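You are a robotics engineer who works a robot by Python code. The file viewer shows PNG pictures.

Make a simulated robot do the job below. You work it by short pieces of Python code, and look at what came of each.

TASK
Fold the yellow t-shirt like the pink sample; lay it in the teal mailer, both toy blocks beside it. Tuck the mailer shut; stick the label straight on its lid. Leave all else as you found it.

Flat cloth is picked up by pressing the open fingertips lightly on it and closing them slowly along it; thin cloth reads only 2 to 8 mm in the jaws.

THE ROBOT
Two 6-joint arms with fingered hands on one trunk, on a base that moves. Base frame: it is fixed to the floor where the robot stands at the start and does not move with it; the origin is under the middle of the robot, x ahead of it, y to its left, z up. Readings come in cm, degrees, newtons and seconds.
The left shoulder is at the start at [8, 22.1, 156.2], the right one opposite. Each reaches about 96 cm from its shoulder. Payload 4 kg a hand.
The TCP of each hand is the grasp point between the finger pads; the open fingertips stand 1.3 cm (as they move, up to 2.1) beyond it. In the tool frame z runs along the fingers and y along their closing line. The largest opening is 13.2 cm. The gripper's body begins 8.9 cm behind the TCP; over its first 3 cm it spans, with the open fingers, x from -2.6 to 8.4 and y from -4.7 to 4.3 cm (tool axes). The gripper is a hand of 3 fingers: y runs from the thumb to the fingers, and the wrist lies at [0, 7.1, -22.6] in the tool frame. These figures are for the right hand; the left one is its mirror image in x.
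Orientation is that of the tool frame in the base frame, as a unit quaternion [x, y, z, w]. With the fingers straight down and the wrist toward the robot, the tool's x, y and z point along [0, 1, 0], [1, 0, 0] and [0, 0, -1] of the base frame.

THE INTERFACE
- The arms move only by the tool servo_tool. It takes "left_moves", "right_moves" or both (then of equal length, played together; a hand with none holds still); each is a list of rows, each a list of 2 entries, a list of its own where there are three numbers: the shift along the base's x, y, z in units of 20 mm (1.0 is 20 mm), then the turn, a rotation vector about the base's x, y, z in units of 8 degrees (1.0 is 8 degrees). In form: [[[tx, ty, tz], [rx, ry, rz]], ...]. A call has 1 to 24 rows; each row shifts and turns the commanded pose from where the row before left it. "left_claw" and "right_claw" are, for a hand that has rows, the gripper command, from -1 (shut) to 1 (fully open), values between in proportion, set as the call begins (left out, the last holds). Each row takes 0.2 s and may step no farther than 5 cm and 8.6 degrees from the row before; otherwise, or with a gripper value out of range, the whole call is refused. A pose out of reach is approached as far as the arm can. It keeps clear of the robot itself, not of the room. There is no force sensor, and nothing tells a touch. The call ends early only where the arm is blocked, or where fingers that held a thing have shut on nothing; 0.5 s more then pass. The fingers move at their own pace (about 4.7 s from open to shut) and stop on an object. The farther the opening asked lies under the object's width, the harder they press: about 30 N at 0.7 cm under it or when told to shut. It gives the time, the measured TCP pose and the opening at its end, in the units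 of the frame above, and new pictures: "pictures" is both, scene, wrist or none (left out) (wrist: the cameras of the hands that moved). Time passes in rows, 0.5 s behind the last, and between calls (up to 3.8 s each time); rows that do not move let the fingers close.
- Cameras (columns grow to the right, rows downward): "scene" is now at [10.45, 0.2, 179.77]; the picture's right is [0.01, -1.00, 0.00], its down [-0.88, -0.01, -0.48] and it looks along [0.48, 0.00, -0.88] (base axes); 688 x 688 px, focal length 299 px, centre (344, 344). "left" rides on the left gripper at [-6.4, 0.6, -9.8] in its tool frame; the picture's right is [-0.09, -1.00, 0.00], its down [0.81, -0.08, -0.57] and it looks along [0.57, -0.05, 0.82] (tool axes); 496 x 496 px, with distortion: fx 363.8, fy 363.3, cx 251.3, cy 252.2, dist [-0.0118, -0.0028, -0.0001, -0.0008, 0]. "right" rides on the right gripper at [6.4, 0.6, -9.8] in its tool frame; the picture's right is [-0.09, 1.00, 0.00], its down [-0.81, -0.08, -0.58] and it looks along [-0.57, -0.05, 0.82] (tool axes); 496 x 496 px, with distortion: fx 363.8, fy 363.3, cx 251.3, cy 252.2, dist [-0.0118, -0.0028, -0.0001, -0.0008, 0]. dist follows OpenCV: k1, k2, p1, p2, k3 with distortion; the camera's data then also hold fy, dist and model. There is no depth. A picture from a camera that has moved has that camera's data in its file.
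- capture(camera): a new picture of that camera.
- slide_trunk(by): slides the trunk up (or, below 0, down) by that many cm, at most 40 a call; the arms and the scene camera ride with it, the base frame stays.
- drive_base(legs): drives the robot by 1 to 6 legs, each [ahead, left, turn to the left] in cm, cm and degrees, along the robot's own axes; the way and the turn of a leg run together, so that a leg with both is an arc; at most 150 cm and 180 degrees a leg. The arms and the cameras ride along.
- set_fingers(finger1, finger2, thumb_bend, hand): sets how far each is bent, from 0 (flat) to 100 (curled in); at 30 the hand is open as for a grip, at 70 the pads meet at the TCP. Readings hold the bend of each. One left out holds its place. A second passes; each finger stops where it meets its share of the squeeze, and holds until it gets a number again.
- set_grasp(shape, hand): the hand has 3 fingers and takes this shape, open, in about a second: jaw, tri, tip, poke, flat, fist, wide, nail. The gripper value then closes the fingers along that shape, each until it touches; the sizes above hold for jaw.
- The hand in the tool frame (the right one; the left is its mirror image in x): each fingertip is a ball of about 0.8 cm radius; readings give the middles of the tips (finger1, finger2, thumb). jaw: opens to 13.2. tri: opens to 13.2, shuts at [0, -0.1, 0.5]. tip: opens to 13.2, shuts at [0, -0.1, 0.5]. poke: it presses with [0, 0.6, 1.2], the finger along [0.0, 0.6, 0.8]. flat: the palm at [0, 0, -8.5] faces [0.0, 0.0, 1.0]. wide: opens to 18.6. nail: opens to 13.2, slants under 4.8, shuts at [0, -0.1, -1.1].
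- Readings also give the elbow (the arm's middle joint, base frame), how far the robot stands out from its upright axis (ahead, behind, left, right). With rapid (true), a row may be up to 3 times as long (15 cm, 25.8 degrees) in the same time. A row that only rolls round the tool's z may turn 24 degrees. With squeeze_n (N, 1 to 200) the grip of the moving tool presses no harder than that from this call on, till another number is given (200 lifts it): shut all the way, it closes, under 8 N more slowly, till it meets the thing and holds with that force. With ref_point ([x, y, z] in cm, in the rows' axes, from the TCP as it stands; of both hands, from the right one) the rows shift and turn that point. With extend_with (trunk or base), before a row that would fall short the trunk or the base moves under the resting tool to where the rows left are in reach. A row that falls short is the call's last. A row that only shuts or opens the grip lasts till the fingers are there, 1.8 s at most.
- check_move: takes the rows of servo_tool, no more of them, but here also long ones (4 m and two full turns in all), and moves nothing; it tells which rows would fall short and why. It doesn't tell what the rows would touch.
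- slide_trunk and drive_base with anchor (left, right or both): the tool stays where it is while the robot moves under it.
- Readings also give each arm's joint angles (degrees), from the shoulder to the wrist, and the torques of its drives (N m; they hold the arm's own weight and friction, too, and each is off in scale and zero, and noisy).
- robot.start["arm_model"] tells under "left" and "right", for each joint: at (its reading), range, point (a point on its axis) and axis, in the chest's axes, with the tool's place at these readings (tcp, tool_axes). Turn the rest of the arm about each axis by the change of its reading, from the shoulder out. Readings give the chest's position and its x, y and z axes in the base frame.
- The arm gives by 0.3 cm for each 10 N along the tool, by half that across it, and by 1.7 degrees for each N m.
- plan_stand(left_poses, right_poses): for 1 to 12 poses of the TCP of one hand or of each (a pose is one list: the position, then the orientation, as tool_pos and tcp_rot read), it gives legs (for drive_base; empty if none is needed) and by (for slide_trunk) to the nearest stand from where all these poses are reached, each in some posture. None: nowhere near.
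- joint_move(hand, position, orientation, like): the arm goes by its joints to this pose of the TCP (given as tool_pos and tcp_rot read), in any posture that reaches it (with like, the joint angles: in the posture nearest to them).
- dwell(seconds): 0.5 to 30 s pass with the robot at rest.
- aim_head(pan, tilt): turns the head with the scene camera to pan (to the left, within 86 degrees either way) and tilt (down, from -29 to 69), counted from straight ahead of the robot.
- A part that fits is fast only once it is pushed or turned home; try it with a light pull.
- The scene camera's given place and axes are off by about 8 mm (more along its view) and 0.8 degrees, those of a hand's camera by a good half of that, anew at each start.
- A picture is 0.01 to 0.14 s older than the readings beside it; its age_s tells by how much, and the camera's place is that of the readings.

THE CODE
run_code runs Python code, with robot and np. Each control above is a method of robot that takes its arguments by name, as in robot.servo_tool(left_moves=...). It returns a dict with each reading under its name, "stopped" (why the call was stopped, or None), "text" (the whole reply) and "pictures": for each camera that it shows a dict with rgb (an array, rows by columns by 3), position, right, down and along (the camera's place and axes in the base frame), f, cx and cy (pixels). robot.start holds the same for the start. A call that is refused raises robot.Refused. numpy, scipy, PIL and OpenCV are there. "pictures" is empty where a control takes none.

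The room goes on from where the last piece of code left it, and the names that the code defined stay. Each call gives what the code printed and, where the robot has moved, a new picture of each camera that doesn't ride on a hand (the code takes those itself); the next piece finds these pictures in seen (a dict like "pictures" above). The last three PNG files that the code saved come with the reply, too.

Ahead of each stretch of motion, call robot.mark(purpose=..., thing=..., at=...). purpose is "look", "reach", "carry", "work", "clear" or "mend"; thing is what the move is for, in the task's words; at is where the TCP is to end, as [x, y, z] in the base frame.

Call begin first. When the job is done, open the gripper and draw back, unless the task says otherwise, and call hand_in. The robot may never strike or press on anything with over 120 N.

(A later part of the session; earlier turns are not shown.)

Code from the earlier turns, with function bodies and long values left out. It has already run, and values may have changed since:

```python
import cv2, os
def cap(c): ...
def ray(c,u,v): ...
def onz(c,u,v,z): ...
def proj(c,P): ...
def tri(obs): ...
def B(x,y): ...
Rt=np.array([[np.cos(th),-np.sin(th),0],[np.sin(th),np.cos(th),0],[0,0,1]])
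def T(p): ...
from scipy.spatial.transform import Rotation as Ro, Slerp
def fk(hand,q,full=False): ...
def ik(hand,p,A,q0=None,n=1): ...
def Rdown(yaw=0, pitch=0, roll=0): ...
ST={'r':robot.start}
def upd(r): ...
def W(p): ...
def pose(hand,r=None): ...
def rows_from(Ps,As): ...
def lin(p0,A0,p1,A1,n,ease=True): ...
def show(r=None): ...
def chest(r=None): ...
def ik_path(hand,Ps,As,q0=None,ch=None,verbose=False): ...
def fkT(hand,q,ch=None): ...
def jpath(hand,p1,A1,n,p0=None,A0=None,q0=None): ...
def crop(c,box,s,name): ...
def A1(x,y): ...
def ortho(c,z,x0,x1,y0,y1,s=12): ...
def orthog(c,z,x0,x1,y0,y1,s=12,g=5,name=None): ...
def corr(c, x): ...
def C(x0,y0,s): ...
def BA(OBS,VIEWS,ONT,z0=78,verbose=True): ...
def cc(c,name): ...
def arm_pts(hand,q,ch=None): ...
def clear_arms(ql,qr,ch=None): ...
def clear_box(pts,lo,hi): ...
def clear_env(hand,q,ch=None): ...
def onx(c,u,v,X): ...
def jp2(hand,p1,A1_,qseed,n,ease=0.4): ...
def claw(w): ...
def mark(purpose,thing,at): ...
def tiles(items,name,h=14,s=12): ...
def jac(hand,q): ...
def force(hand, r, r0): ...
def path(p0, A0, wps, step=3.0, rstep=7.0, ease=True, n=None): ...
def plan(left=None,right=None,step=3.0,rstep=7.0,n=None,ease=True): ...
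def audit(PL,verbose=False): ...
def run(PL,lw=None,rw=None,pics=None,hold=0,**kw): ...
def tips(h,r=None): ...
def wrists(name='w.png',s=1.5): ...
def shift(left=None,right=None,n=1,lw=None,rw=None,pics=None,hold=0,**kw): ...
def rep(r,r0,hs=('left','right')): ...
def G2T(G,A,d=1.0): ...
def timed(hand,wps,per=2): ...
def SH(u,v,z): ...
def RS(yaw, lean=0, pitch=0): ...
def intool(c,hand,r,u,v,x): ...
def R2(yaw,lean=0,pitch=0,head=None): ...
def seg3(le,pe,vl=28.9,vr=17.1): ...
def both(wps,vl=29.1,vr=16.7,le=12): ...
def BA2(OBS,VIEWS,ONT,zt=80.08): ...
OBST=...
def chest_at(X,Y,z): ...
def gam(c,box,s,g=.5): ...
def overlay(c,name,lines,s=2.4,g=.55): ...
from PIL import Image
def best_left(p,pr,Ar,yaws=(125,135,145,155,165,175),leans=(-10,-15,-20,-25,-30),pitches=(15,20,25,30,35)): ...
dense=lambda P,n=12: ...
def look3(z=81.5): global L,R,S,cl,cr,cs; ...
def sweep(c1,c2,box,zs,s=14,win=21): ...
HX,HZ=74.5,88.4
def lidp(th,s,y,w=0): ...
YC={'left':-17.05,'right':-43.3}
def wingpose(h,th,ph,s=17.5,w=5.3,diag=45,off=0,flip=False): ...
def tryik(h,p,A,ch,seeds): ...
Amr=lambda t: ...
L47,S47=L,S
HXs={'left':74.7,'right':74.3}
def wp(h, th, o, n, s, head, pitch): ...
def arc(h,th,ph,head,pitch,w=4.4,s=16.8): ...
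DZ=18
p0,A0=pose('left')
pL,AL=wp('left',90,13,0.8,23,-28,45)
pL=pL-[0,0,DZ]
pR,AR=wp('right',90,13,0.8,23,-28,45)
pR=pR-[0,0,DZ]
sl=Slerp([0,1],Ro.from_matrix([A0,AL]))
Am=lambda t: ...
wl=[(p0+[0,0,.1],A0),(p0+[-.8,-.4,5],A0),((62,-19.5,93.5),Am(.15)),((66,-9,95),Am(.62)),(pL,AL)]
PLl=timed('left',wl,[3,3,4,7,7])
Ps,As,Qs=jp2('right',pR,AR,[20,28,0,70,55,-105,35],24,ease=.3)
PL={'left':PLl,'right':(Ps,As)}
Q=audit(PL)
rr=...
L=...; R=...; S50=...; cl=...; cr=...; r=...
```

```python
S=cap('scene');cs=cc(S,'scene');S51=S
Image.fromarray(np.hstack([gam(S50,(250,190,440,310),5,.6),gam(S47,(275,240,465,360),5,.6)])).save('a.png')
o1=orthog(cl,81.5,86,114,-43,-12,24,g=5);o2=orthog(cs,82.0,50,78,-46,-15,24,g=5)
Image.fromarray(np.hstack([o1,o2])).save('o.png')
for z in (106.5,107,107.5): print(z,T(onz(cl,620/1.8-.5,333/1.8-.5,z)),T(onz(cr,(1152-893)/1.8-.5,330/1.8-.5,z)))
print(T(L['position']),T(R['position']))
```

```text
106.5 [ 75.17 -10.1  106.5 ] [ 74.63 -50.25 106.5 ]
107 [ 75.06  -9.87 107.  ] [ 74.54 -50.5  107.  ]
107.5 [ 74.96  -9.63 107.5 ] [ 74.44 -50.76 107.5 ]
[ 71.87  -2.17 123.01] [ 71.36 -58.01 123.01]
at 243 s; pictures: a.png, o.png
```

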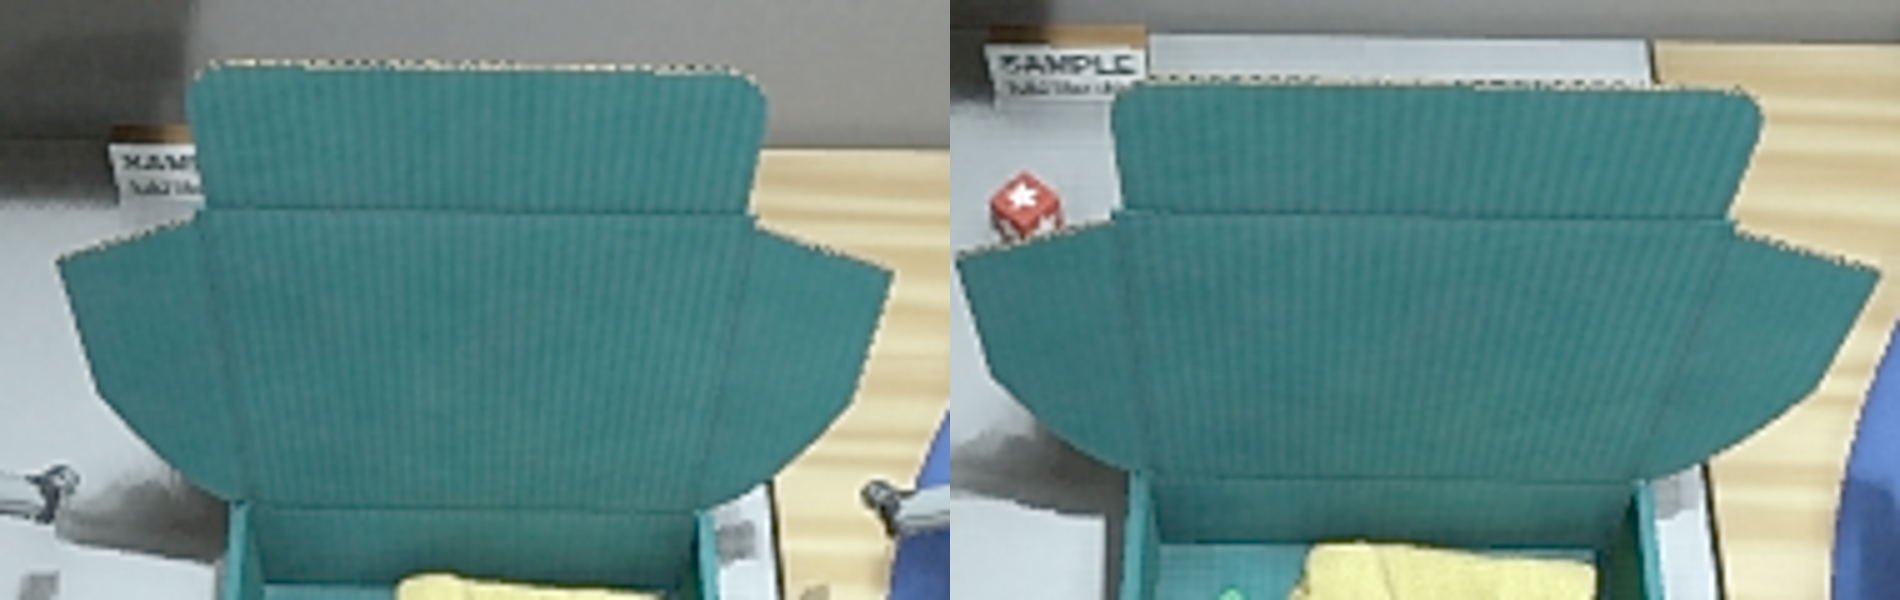

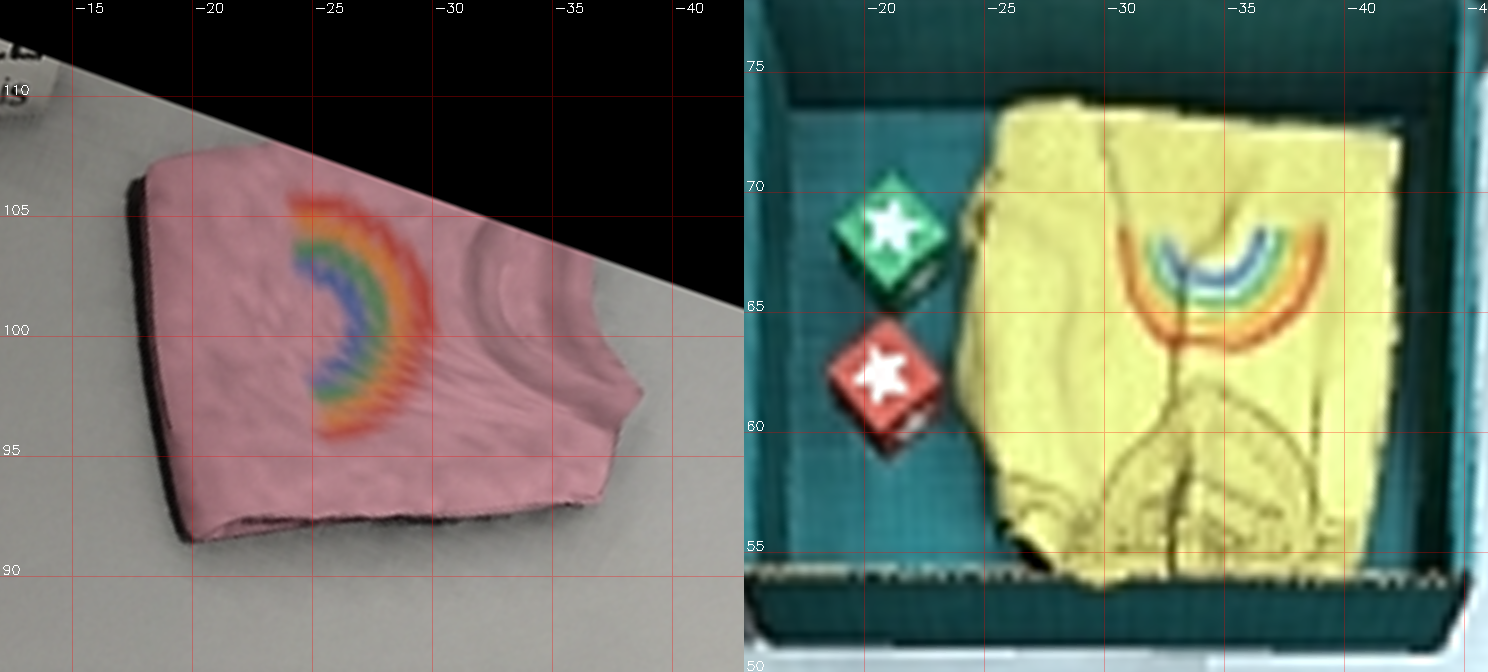

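```python
c50=cc(S50,'scene');c47=cc(S47,'scene');f0=C(250,190,5);f7=C(275,240,5)
g7=lambda x,y:f7(x-950,y)
for nm,a,b,ex in (('tipL',(56,261),(957,260),(cl,620/1.8-.5,333/1.8-.5)),('tipR',(894,273),(1881,272),(cr,(1152-893)/1.8-.5,330/1.8-.5)),('creL',(203,210),(1124,211),None),('creR',(748,215),(1727,220),None),('knL',(98,392),(991,377),None),('knR',(852,402),(1818,386),None),('hinL',(245,506),(1150,474),None),('hinR',(698,512),(1640,481),None)):
    obs=[(c50,*f0(*a)),(c47,*g7(*b))]+([ex] if ex else [])
    P,e=tri(obs);print(nm,T(P),np.round(e,2))
def onX(c,u,v,X):
    o,d=ray(c,u,v);o=T(o);d=Rt.T@d;return o+d*(X-o[0])/d[0]
print([onX(c50,*f0(*a),74.7).round(1) for a in ((56,261),(98,392),(130,432),(170,472),(205,494),(232,502),(192,216),(203,210),(190,100),(220,64))])
print([onX(c50,*f0(*a),74.3).round(1) for a in ((894,273),(852,402),(775,480),(712,510),(757,222),(748,215),(766,105),(735,69))])
```

```text
tipL [ 74.98  -9.83 106.93] [0.13 0.14 0.11]
tipR [ 74.28 -50.84 107.27] [0.15 0.11 0.26]
creL [ 74.63 -17.65 110.5 ] [0.1 0.1]
creR [ 74.2  -43.21 110.69] [0.02 0.02]
knL [ 74.15 -10.02  98.58] [0.02 0.02]
knR [ 74.36 -51.01  97.86] [0.03 0.03]
hinL [ 74.29 -16.84  88.75] [0.17 0.17]
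hinR [ 74.12 -43.93  88.59] [0.12 0.12]
[array([ 74.7,  -9.8, 107.2]), array([74.7, -9.8, 98. ]), array([ 74.7, -10.9,  94.8]), array([ 74.7, -12.6,  91.3]), array([ 74.7, -14.3,  89.3]), array([ 74.7, -15.8,  88.5]), array([ 74.7, -17. , 110. ]), array([ 74.7, -17.5, 110.4]), array([ 74.7, -17.9, 116.4]), array([ 74.7, -19.5, 118.2])]
[array([ 74.3, -51. , 107.1]), array([ 74.3, -51. ,  97.9]), array([ 74.3, -48. ,  91.3]), array([ 74.3, -44.7,  88.5]), array([ 74.3, -43.7, 110.2]), array([ 74.3, -43.2, 110.6]), array([ 74.3, -43. , 116.6]), array([ 74.3, -41.4, 118.3])]
at 243 s; pictures: none, as the robot has not moved
```

```python
HXs={'left':74.85,'right':74.4};YC={'left':-17.15,'right':-43.5}
from matplotlib.path import Path as MPath
def handpts(h,p,A,w,parts=False):
    hh=w/2;sx=1 if h=='right' else -1;P=[]
    for x,sg,tz in ((1.2,1,.5),(-1.2,1,.5),(0,-1,.4)):
        a=np.array([x,sg*(hh+.8),tz]);b=np.array([x,sg*(3.9+.65*hh),-4.2]);c=np.array([x,sg*3.0,-9.5]);m=(a+b)/2+[0,sg*.45,.45]
        for s,e,r0,r1 in ((a,m,.8,.9),(m,b,.9,1.05),(b,c,1.05,1.05)):
            for t in np.linspace(0,1,5): P.append([*(s+(e-s)*t),r0+(r1-r0)*t])
    for t in np.linspace(0,1,5): P.append([0,7.1*t*t,-12.5-10*t,4.4+1.2*t])
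    P.append([6.6*sx,.6,-11.0,2.3])
    P=np.array(P);return np.c_[p+P[:,:3]@A.T,P[:,3]]
def panel_clear(pts,O,e1,e2,poly):
    n=np.cross(e1,e2);d=pts[:,:3]-O;uv=np.c_[d@e1,d@e2];dn=d@n
    poly=np.array(poly,float);ins=MPath(poly).contains_points(uv);de=np.full(len(uv),1e9)
    for a,b in zip(poly,np.roll(poly,-1,0)):
        t=np.clip((uv-a)@(b-a)/((b-a)@(b-a)),0,1);de=np.minimum(de,np.linalg.norm(uv-a-t[:,None]*(b-a),axis=1))
    de[ins]=0;return np.hypot(de,dn)-pts[:,3]-.15
WING=[(21.7,0),(18.7,7.4),(9.6,7.4),(6.4,6.3),(2.9,4.6),(.9,2.9),(.1,1.3),(0,0)]
def panels(th,ph,ps):
    t=np.radians(th);u=np.array([-np.cos(t),0,np.sin(t)]);n=np.array([-np.sin(t),0,-np.cos(t)])
    OL=np.array([HXs['left'],YC['left'],HZ]);OR=np.array([HXs['right'],YC['right'],HZ]);ey=(OR-OL);Wd=np.linalg.norm(ey);ey/=Wd
    f=np.radians(ph);g=np.radians(ps)
    return {'lid':(OL,u,ey,[(0,0),(22.2,0),(22.2,Wd),(0,Wd)]),
            'wL':(OL,u,-ey*np.cos(f)+n*np.sin(f),WING),'wR':(OR,u,ey*np.cos(f)+n*np.sin(f),WING),
            'tuck':(OL+u*22.2,u*np.cos(g)+n*np.sin(g),ey,[(0,.4),(6,.6),(7.6,2.2),(7.6,Wd-2.2),(6,Wd-.6),(0,Wd-.4)])}
def hclear(h,p,A,w,th,ph,ps):
    P=handpts(h,p,A,w);o={}
    for k,v in panels(th,ph,ps).items():
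        c=panel_clear(P,*v);o[k]=(round(float(c[:30].min()),1),round(float(c[30:45].min()),1),round(float(c[45:].min()),1))
    o['box']=round(float(min(clear_box(P,*OBST[k]) for k in ('wallL','wallR','wallF'))),1)
    return o
PL={h:timed(h,[wp(h,90,9,-.3,19.3,-39,45),wp(h,90,4.3,-.3,16.8,-43,45)],[4,5]) for h in ('left','right')}
for p,A in zip(*PL['left']): print(p.round(1),hclear('left',p,A,5.0,90,0,0))
print(hclear('right',PL['right'][0][-1],PL['right'][1][-1],5,90,0,0))
Q=audit(PL)
```

```text
Traceback (most recent call last):
  File "code135", line 3, in <module>
    from matplotlib.path import Path as MPath
ModuleNotFoundError: No module named 'matplotlib'
at 243 s; pictures: none, as the robot has not moved
```

```python
HXs={'left':74.85,'right':74.4};YC={'left':-17.15,'right':-43.5}
def handpts(h,p,A,w):
    hh=w/2;sx=1 if h=='right' else -1;P=[]
    for x,sg,tz in ((1.2,1,.5),(-1.2,1,.5),(0,-1,.4)):
        a=np.array([x,sg*(hh+.8),tz]);b=np.array([x,sg*(3.9+.65*hh),-4.2]);c=np.array([x,sg*3.0,-9.5]);m=(a+b)/2+[0,sg*.45,.45]
        for s,e,r0,r1 in ((a,m,.8,.9),(m,b,.9,1.05),(b,c,1.05,1.05)):
            for t in np.linspace(0,1,5): P.append([*(s+(e-s)*t),r0+(r1-r0)*t])
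    for t in np.linspace(0,1,5): P.append([0,7.1*t*t,-12.5-10*t,4.4+1.2*t])
    P.append([6.6*sx,.6,-11.0,2.3])
    P=np.array(P);return np.c_[p+P[:,:3]@A.T,P[:,3]]
def panel_clear(pts,O,e1,e2,poly):
    n=np.cross(e1,e2);d=pts[:,:3]-O;uv=np.c_[d@e1,d@e2];dn=d@n
    poly=np.array(poly,np.float32)
    de=np.array([max(0,-cv2.pointPolygonTest(poly,(float(a),float(b)),True)) for a,b in uv])
    return np.hypot(de,dn)-pts[:,3]-.15
WING=[(21.7,0),(18.7,7.4),(9.6,7.4),(6.4,6.3),(2.9,4.6),(.9,2.9),(.1,1.3),(0,0)]
def panels(th,ph,ps):
    t=np.radians(th);u=np.array([-np.cos(t),0,np.sin(t)]);n=np.array([-np.sin(t),0,-np.cos(t)])
    OL=np.array([HXs['left'],YC['left'],HZ]);OR=np.array([HXs['right'],YC['right'],HZ]);ey=(OR-OL);Wd=np.linalg.norm(ey);ey/=Wd
    f=np.radians(ph);g=np.radians(ps)
    return {'lid':(OL,u,ey,[(0,0),(22.2,0),(22.2,Wd),(0,Wd)]),
            'wL':(OL,u,-ey*np.cos(f)+n*np.sin(f),WING),'wR':(OR,u,ey*np.cos(f)+n*np.sin(f),WING),
            'tuck':(OL+u*22.2,u*np.cos(g)+n*np.sin(g),ey,[(0,.4),(6,.6),(7.6,2.2),(7.6,Wd-2.2),(6,Wd-.6),(0,Wd-.4)])}
def hclear(h,p,A,w,th,ph,ps):
    P=handpts(h,p,A,w);o={}
    for k,v in panels(th,ph,ps).items():
        c=panel_clear(P,*v)
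        if c.min()<4:o[k]=(round(float(c[:30].min()),1),round(float(c[30:45].min()),1),round(float(c[45:].min()),1))
    o['box']=round(float(min(clear_box(P,*OBST[k]) for k in ('wallL','wallR','wallF'))),1)
    return o
PL={h:timed(h,[wp(h,90,9,-.3,19.3,-39,45),wp(h,90,4.3,-.3,16.8,-43,45)],[4,5]) for h in ('left','right')}
for p,A in zip(*PL['left']): print(p.round(1),hclear('left',p,A,5.0,90,0,0))
print(hclear('right',PL['right'][0][-1],PL['right'][1][-1],5,90,0,0))
Q=audit(PL);print(Q['left'][:,5].round())
```

```text
[ 73.7  -3.8 111.6] {'box': 23.8}
[ 74.2  -4.9 110.5] {'wL': (7.3, 3.4, 13.1), 'box': 22.5}
[ 74.5  -5.9 109.6] {'wL': (6.1, 2.2, 11.7), 'box': 21.3}
[ 74.8  -7.  108.7] {'wL': (4.9, 1.3, 10.5), 'box': 20.2}
[ 74.9  -7.9 108. ] {'wL': (3.9, 1.0, 9.5), 'box': 19.2}
[ 74.9  -8.9 107.4] {'wL': (3.1, 1.0, 8.6), 'box': 18.4}
[ 74.9  -9.9 106.8] {'lid': (8.6, 4.0, 10.7), 'wL': (2.2, 1.0, 7.7), 'box': 17.7}
[ 74.9 -10.8 106.3] {'lid': (7.7, 3.2, 9.7), 'wL': (1.5, 1.0, 6.9), 'box': 17.0}
[ 74.9 -11.7 105.9] {'lid': (6.8, 2.4, 8.8), 'wL': (1.0, 1.0, 6.3), 'box': 16.5}
[ 74.9 -12.6 105.5] {'lid': (5.9, 1.8, 7.9), 'wL': (0.9, 1.1, 5.7), 'box': 16.1}
{'lid': (5.9, 1.8, 7.9), 'wR': (1.1, 1.0, 5.5), 'box': 16.2}
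left n 9 ikerr 0.0 qend [  12.   26.    0.   68.   57. -105.   27.] maxdq 3.0 env {'lid': 2.6, 'wingL': -1.8, 'wingLlow': 8.7, 'wingR': 28.6, 'wallL': 15.7, 'wallR': 33.2, 'wallF': 25.9, 'wallB': 15.7, 'shelf': 18.5}
right n 9 ikerr 0.0 qend [  12.   26.    0.   68.   57. -105.   27.] maxdq 3.0 env {'lid': 2.6, 'wingL': 29.2, 'wingLlow': 31.0, 'wingR': -1.8, 'wallL': 33.9, 'wallR': 15.8, 'wallF': 25.7, 'wallB': 15.8, 'shelf': 35.1}
arms 31.2
[-106. -106. -106. -107. -107. -107. -106. -106. -105. -105.]
at 243 s; pictures: none, as the robot has not moved
```

```python
mark('reach','wings of the teal mailer',PL['left'][0][-1])
r=run(PL,lw=5.0,rw=5.0);print(r['stopped']);show()
rW0=ST['r']
def lookw(s=1.8,g=.6,box=(250,215,450,415),ss=5):
    global L,R,S,cl,cr,cs
    L=cap('left');R=cap('right');S=cap('scene');cl=cc(L,'left');cr=cc(R,'right');cs=cc(S,'scene')
    Image.fromarray(np.hstack([gam(L,(0,0,496,496),s,g),gam(R,(0,0,496,496),s,g)])).save('w.png')
    Image.fromarray(gam(S,box,ss,.6)).save('s.png')
lookw()
```

```text
None
t 246.5 base [  7.06 -30.27] 25.1 chest z 155.18
left [ 74.89 -12.63 105.68] z [ 0.51 -0.48 -0.71] y [ 0.68  0.73 -0.  ] w 4.88 q [12.4, 25.3, 0.0, 69.5, 57.0, -105.2, 28.6]
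right [ 74.5  -48.05 105.6 ] z [ 0.52  0.48 -0.71] y [ 0.68 -0.74  0.  ] w 5.0 q [12.6, 24.7, 0.0, 70.0, 57.2, -105.4, 28.1]
at 246 s; pictures: scene, w.png, s.png
```

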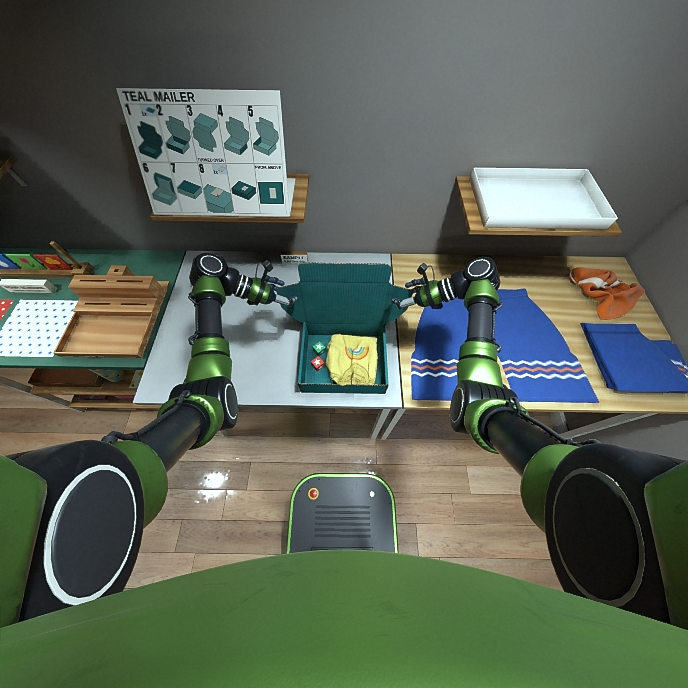

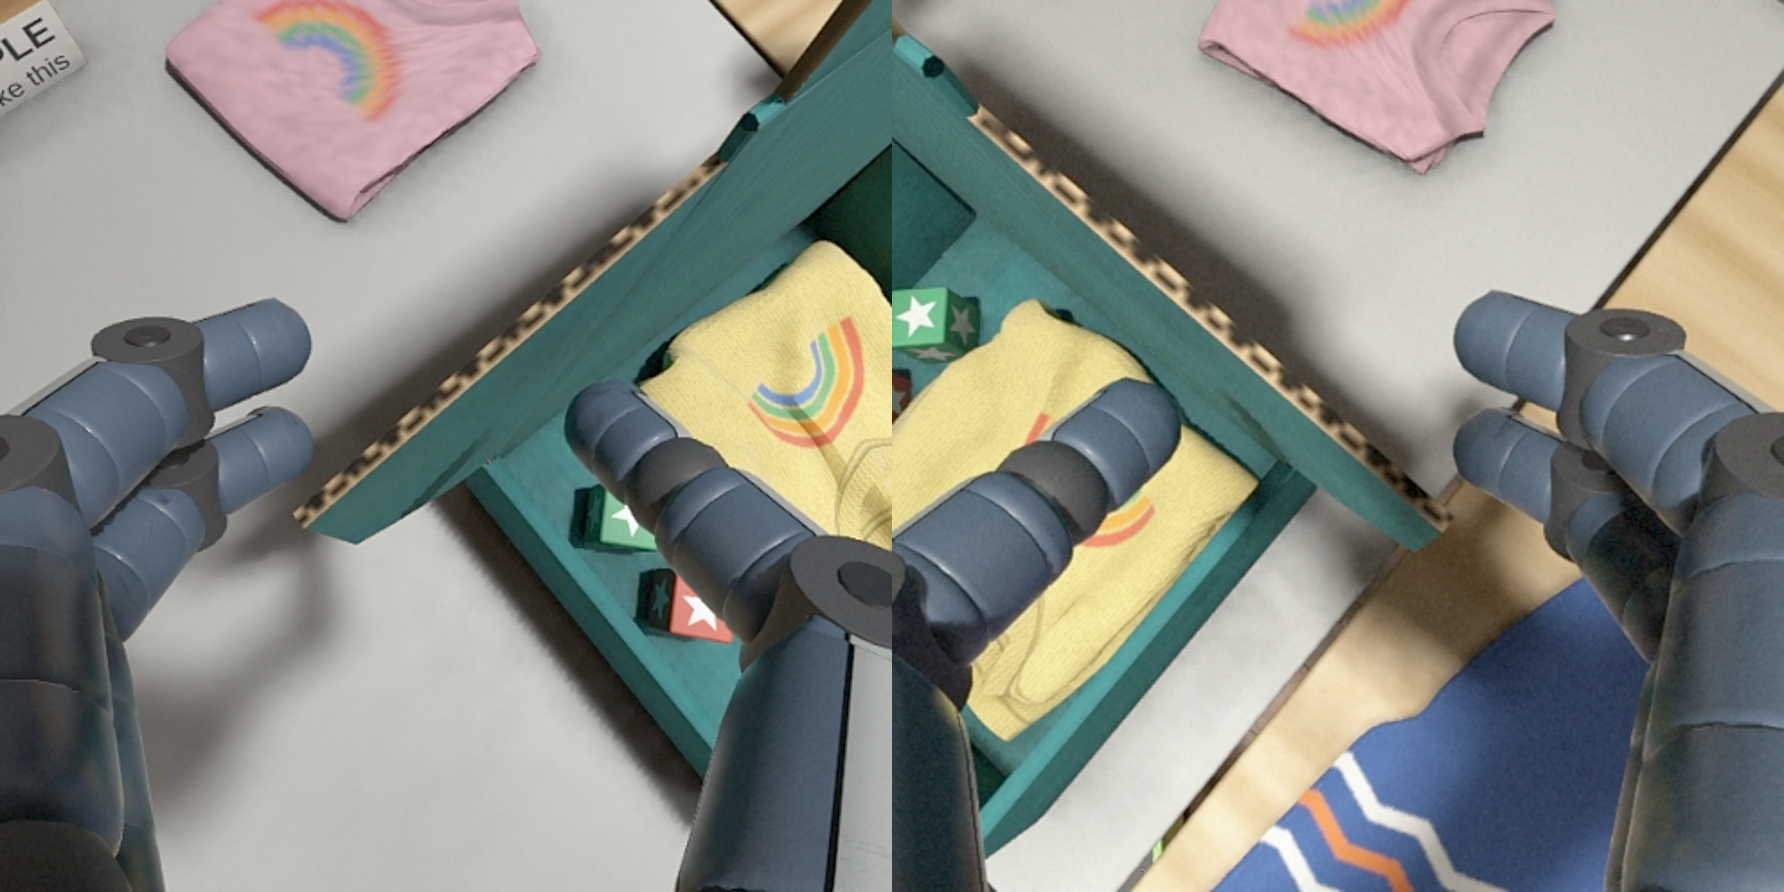

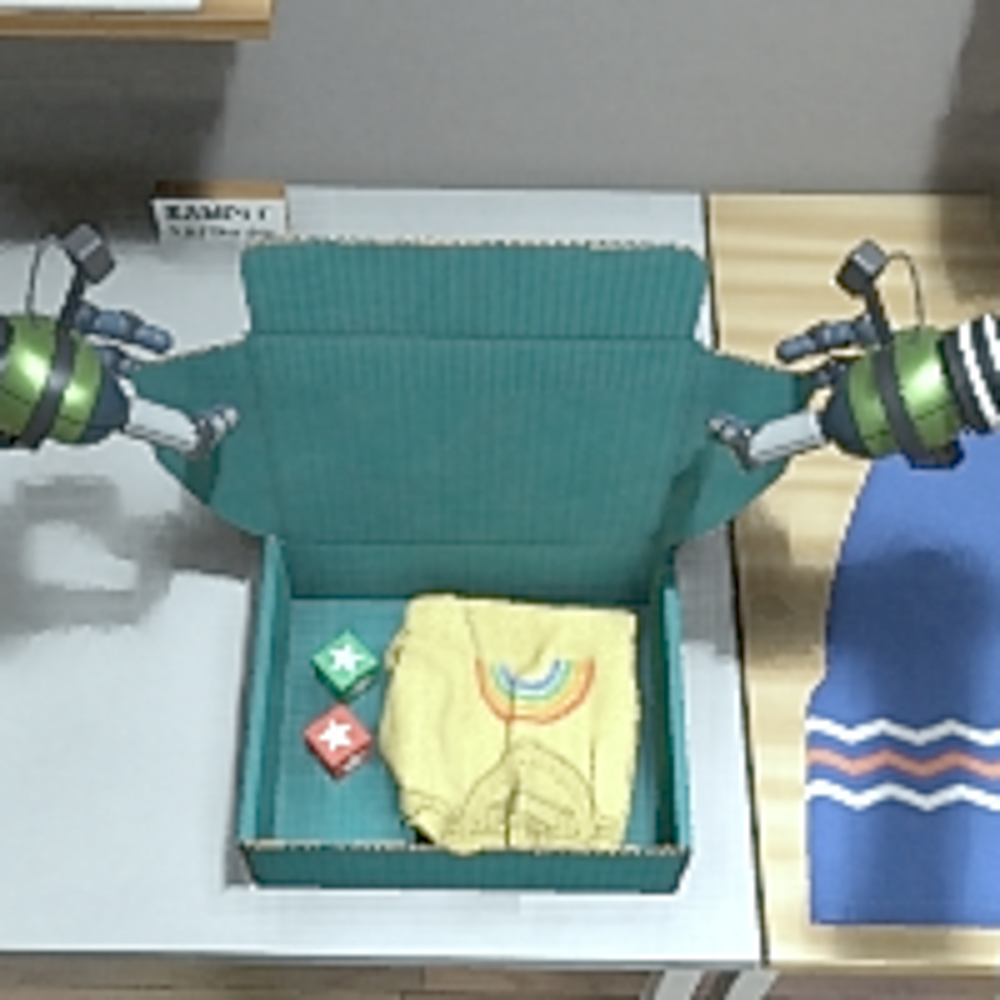

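```python
PL={h:timed(h,[wp(h,90,4.35,-.3,16.8,-43,45),arc(h,91,28,-41,45,w=4.5)],[3,7]) for h in ('left','right')}
mark('work','wings of the teal mailer',PL['left'][0][-1])
r=run(PL,lw=0,rw=0,squeeze_n=8,hold=1);print(r['stopped']);rep(r,rW0)
print(r['left_fingertips'],r['right_fingertips'])
lookw()
```

```text
None
left [ 72.86 -12.99 105.51] F [-0.28  0.48 -0.12] bend [72.0, 66.0, 65.0] w 1.12 tipz [106.16 104.26 105.27]
right [ 72.33 -47.67 105.56] F [ 0.4  -1.12  0.79] bend [72.0, 64.0, 67.0] w 1.04 tipz [106.11 104.37 105.35]
[[-1.19, 0.36, 0.27], [1.19, 1.38, 0.58], [0.0, -1.61, 0.33]] [[1.17, 0.52, 0.4], [-1.18, 1.82, 0.5], [0.02, -1.32, 0.32]]
at 249 s; pictures: scene, w.png, s.png
```

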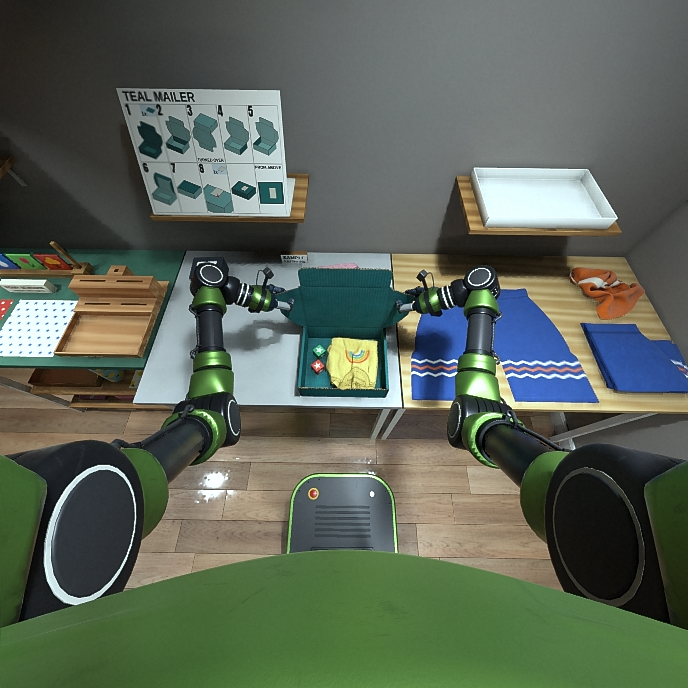

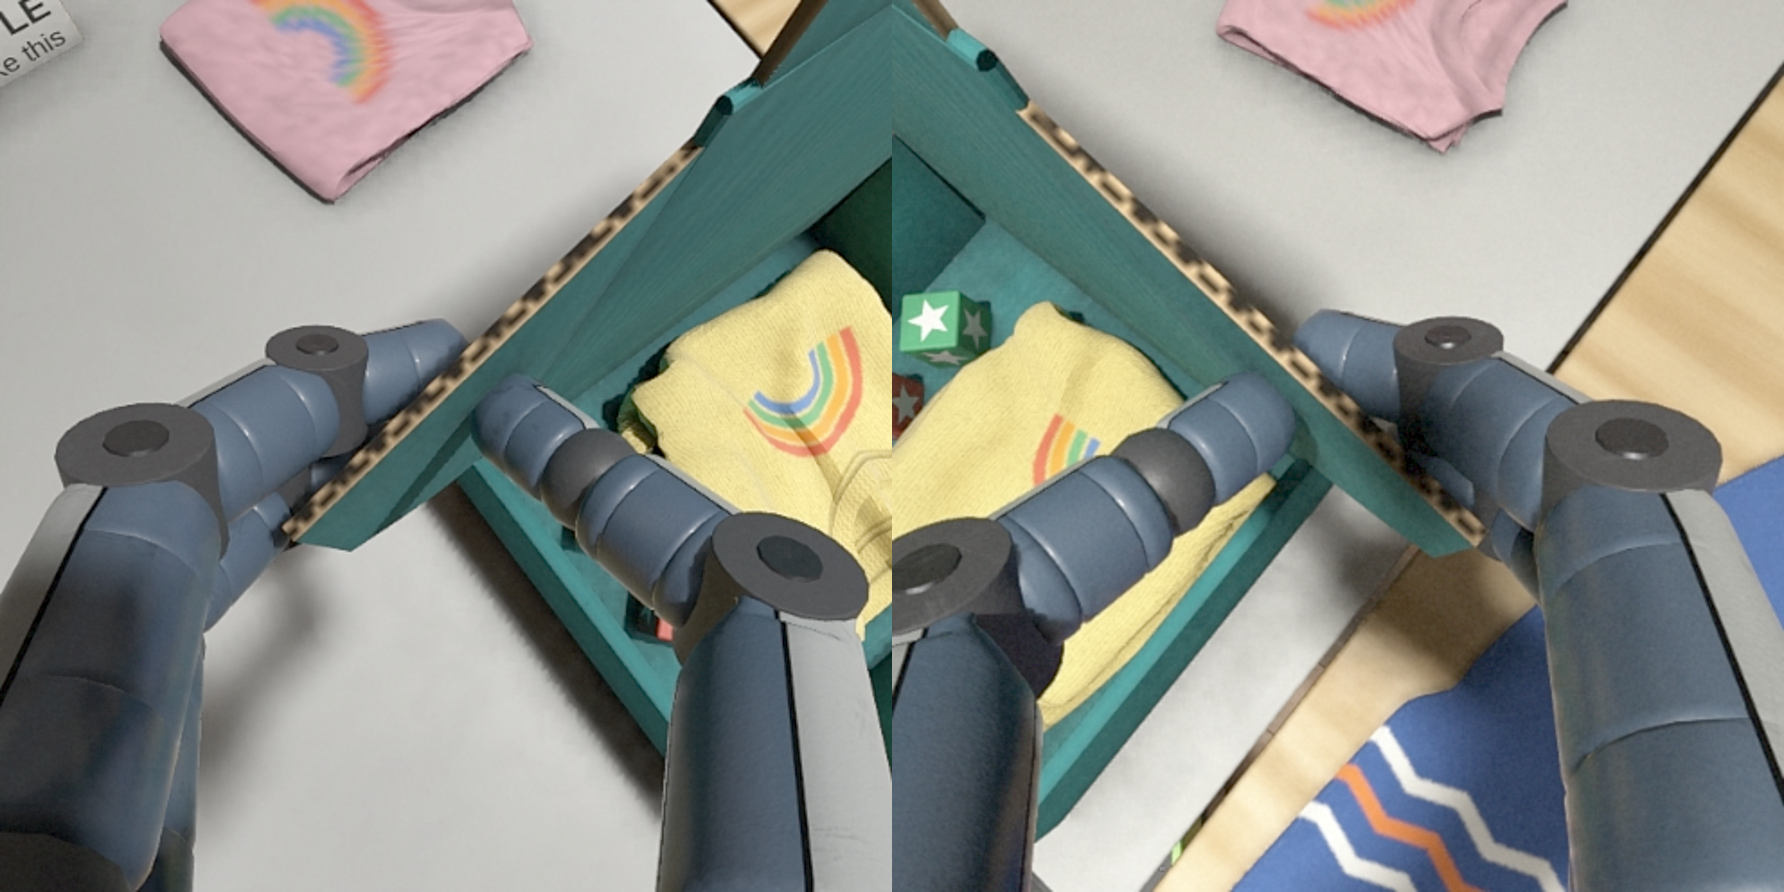

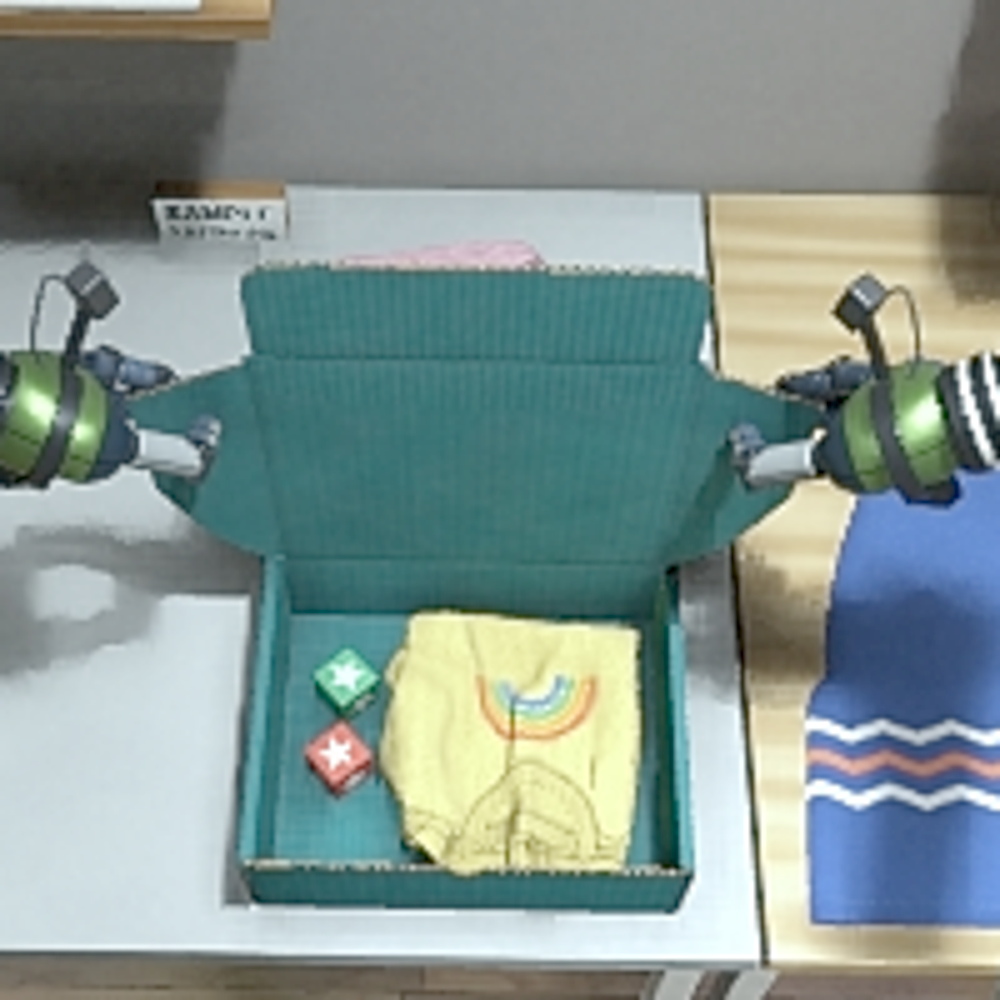

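```python
r=upd(robot.dwell(seconds=0.5));rep(r,rW0)
print(r['left_fingertips'],r['right_fingertips'])
lookw()
Image.fromarray(np.hstack([orthog(cc(S51,'scene'),88.25,46,80,-48,-12,22,g=2),orthog(cs,88.25,46,80,-48,-12,22,g=2)])).save('o.png')
```

```text
left [ 72.85 -12.97 105.52] F [-0.9   0.94  0.85] bend [73.0, 66.0, 65.0] w 1.08 tipz [106.17 104.27 105.28]
right [ 72.3  -47.65 105.56] F [ 0.1  -0.27  0.  ] bend [72.0, 64.0, 67.0] w 0.96 tipz [106.14 104.41 105.32]
[[-1.19, 0.36, 0.27], [1.19, 1.38, 0.58], [0.0, -1.61, 0.33]] [[1.15, 0.42, 0.34], [-1.09, 1.72, 0.53], [-0.04, -1.08, 0.3]]
at 250 s; pictures: scene, w.png, s.png, o.png
```

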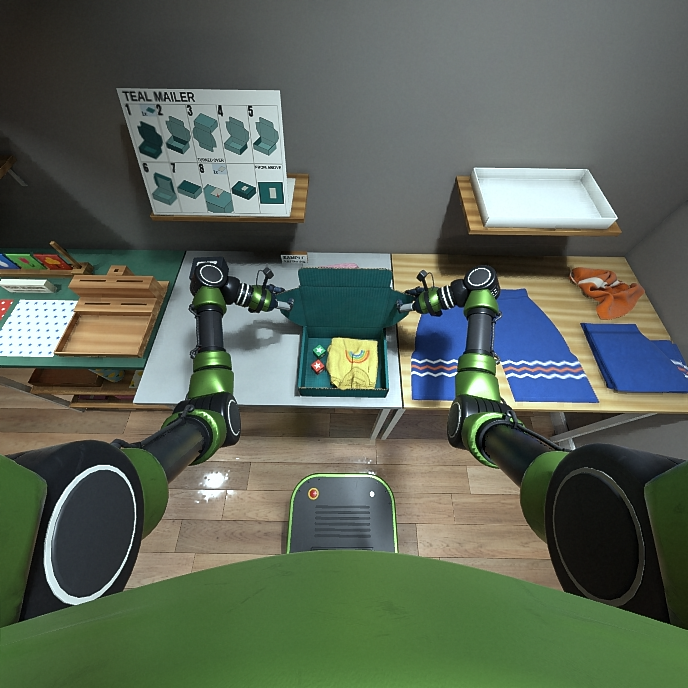

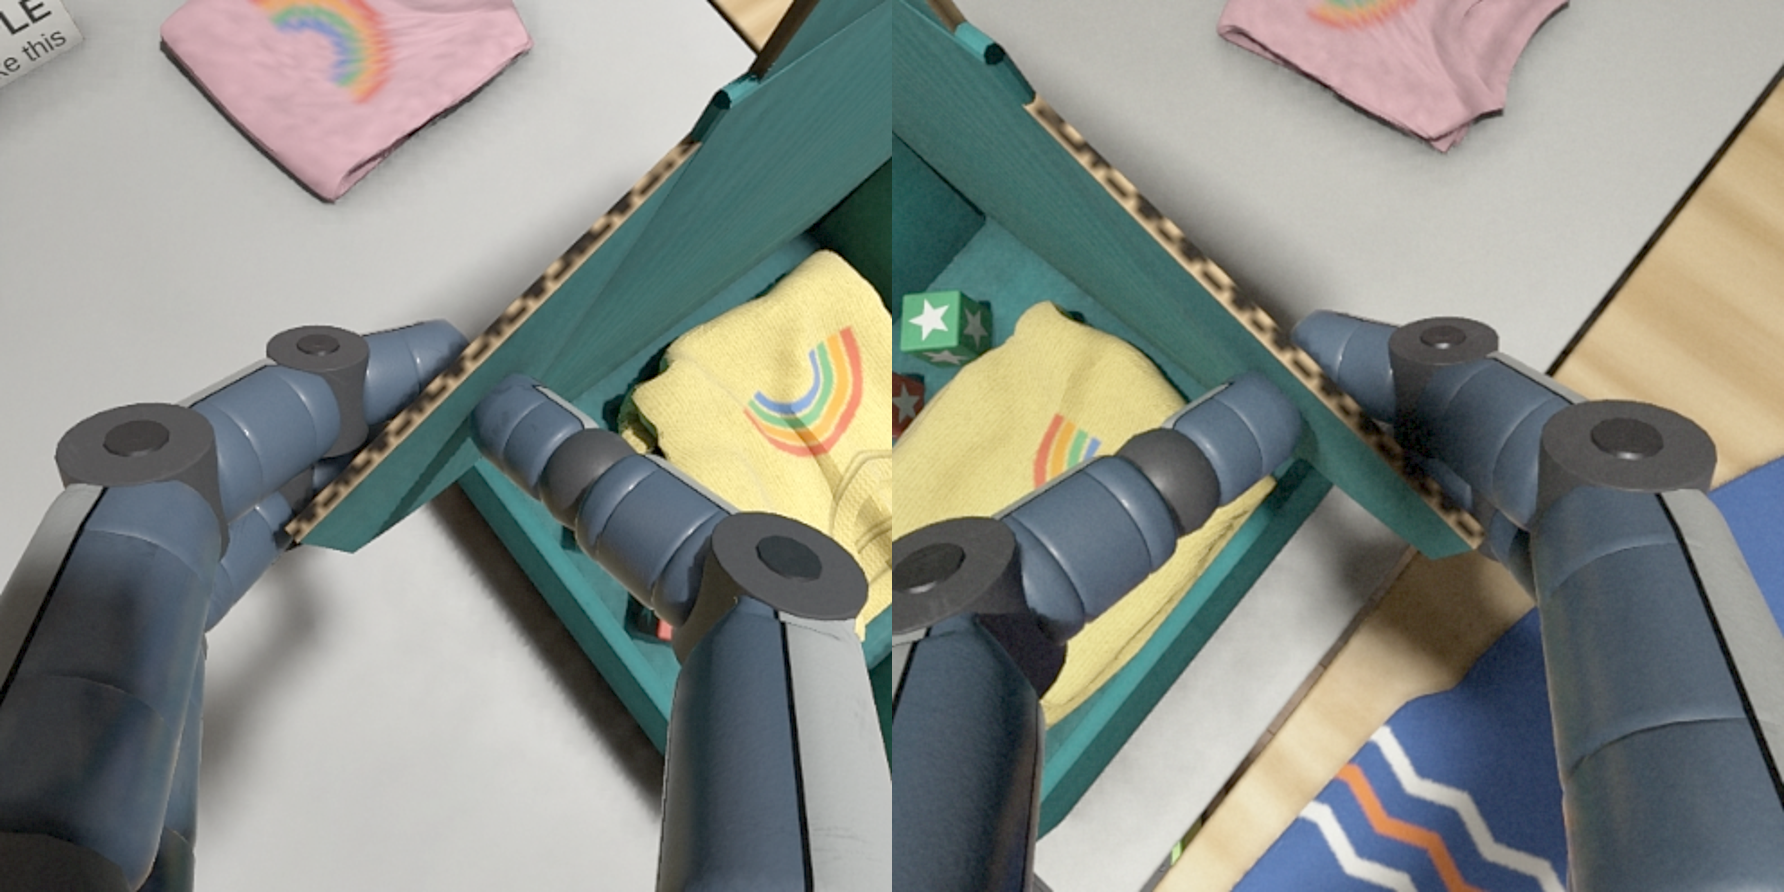

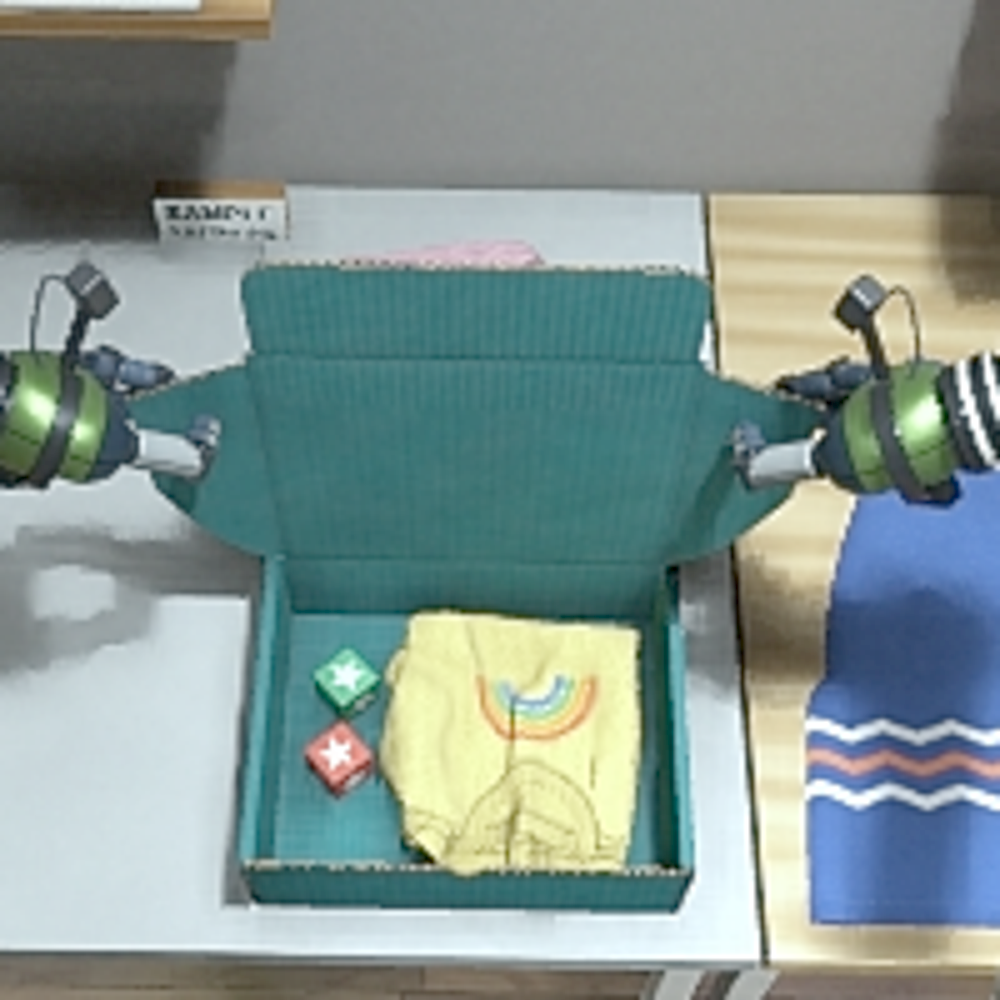

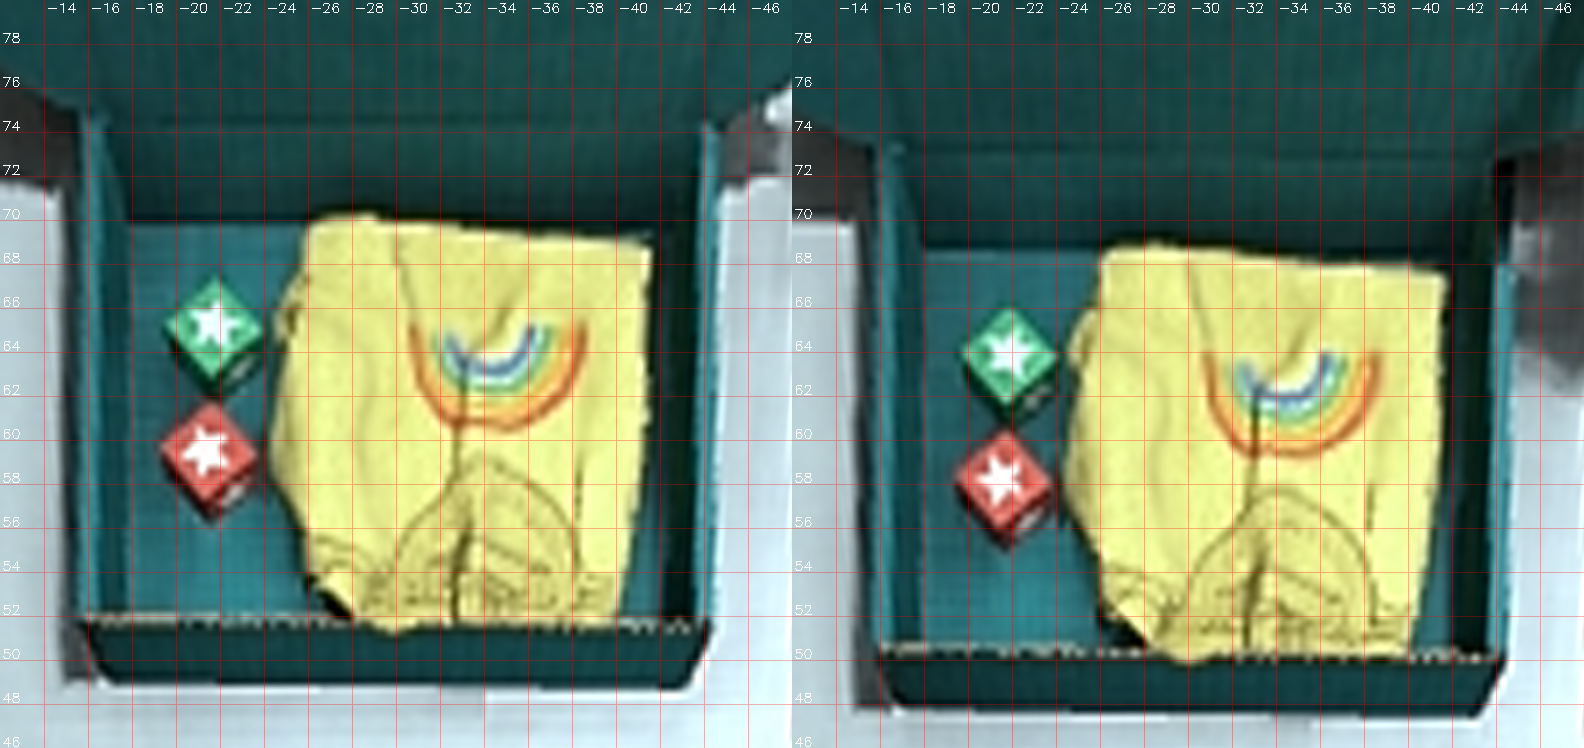

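```python
fL=lambda x,y:(x/1.8-.5,y/1.8-.5);fR=lambda x,y:((x-893)/1.8-.5,y/1.8-.5)
for nm,c,f,pts in (('L',cl,fL,((289,529),(696,143),(722,100),(354,552))),('R',cr,fR,((1481,534),(1031,103),(994,52),(1426,556)))):
    P=[T(onz(c,*f(*uv),z)) for uv,z in zip(pts,(107.0,110.0,110.6,98.0))];print(nm,P)
    d=P[0]-P[1];print('phi',np.degrees(np.arctan2(-d[0],abs(d[1]))))
print(tips('left'),tips('right'))
Image.fromarray(np.hstack([gam(L,(100,150,340,360),3.7,.5),gam(R,(156,150,396,360),3.7,.5)])).save('w.png')
```

```text
L [array([ 72.82,  -9.66, 107.  ]), array([ 73.33, -17.2 , 110.  ]), array([ 73.42, -17.38, 110.6 ]), array([72.57, -9.81, 98.  ])]
phi 3.8250444896626146
R [array([ 72.37, -50.88, 107.  ]), array([ 72.89, -43.36, 110.  ]), array([ 72.96, -43.15, 110.6 ]), array([ 72.11, -50.65,  98.  ])]
phi 4.008267338846906
[[ 73.87 -13.38 106.17]
 [ 73.44 -11.64 104.27]
 [ 71.97 -14.33 105.28]] [[ 73.36 -47.26 106.14]
 [ 73.15 -49.19 104.41]
 [ 71.72 -46.72 105.32]]
at 250 s; pictures: w.png
```

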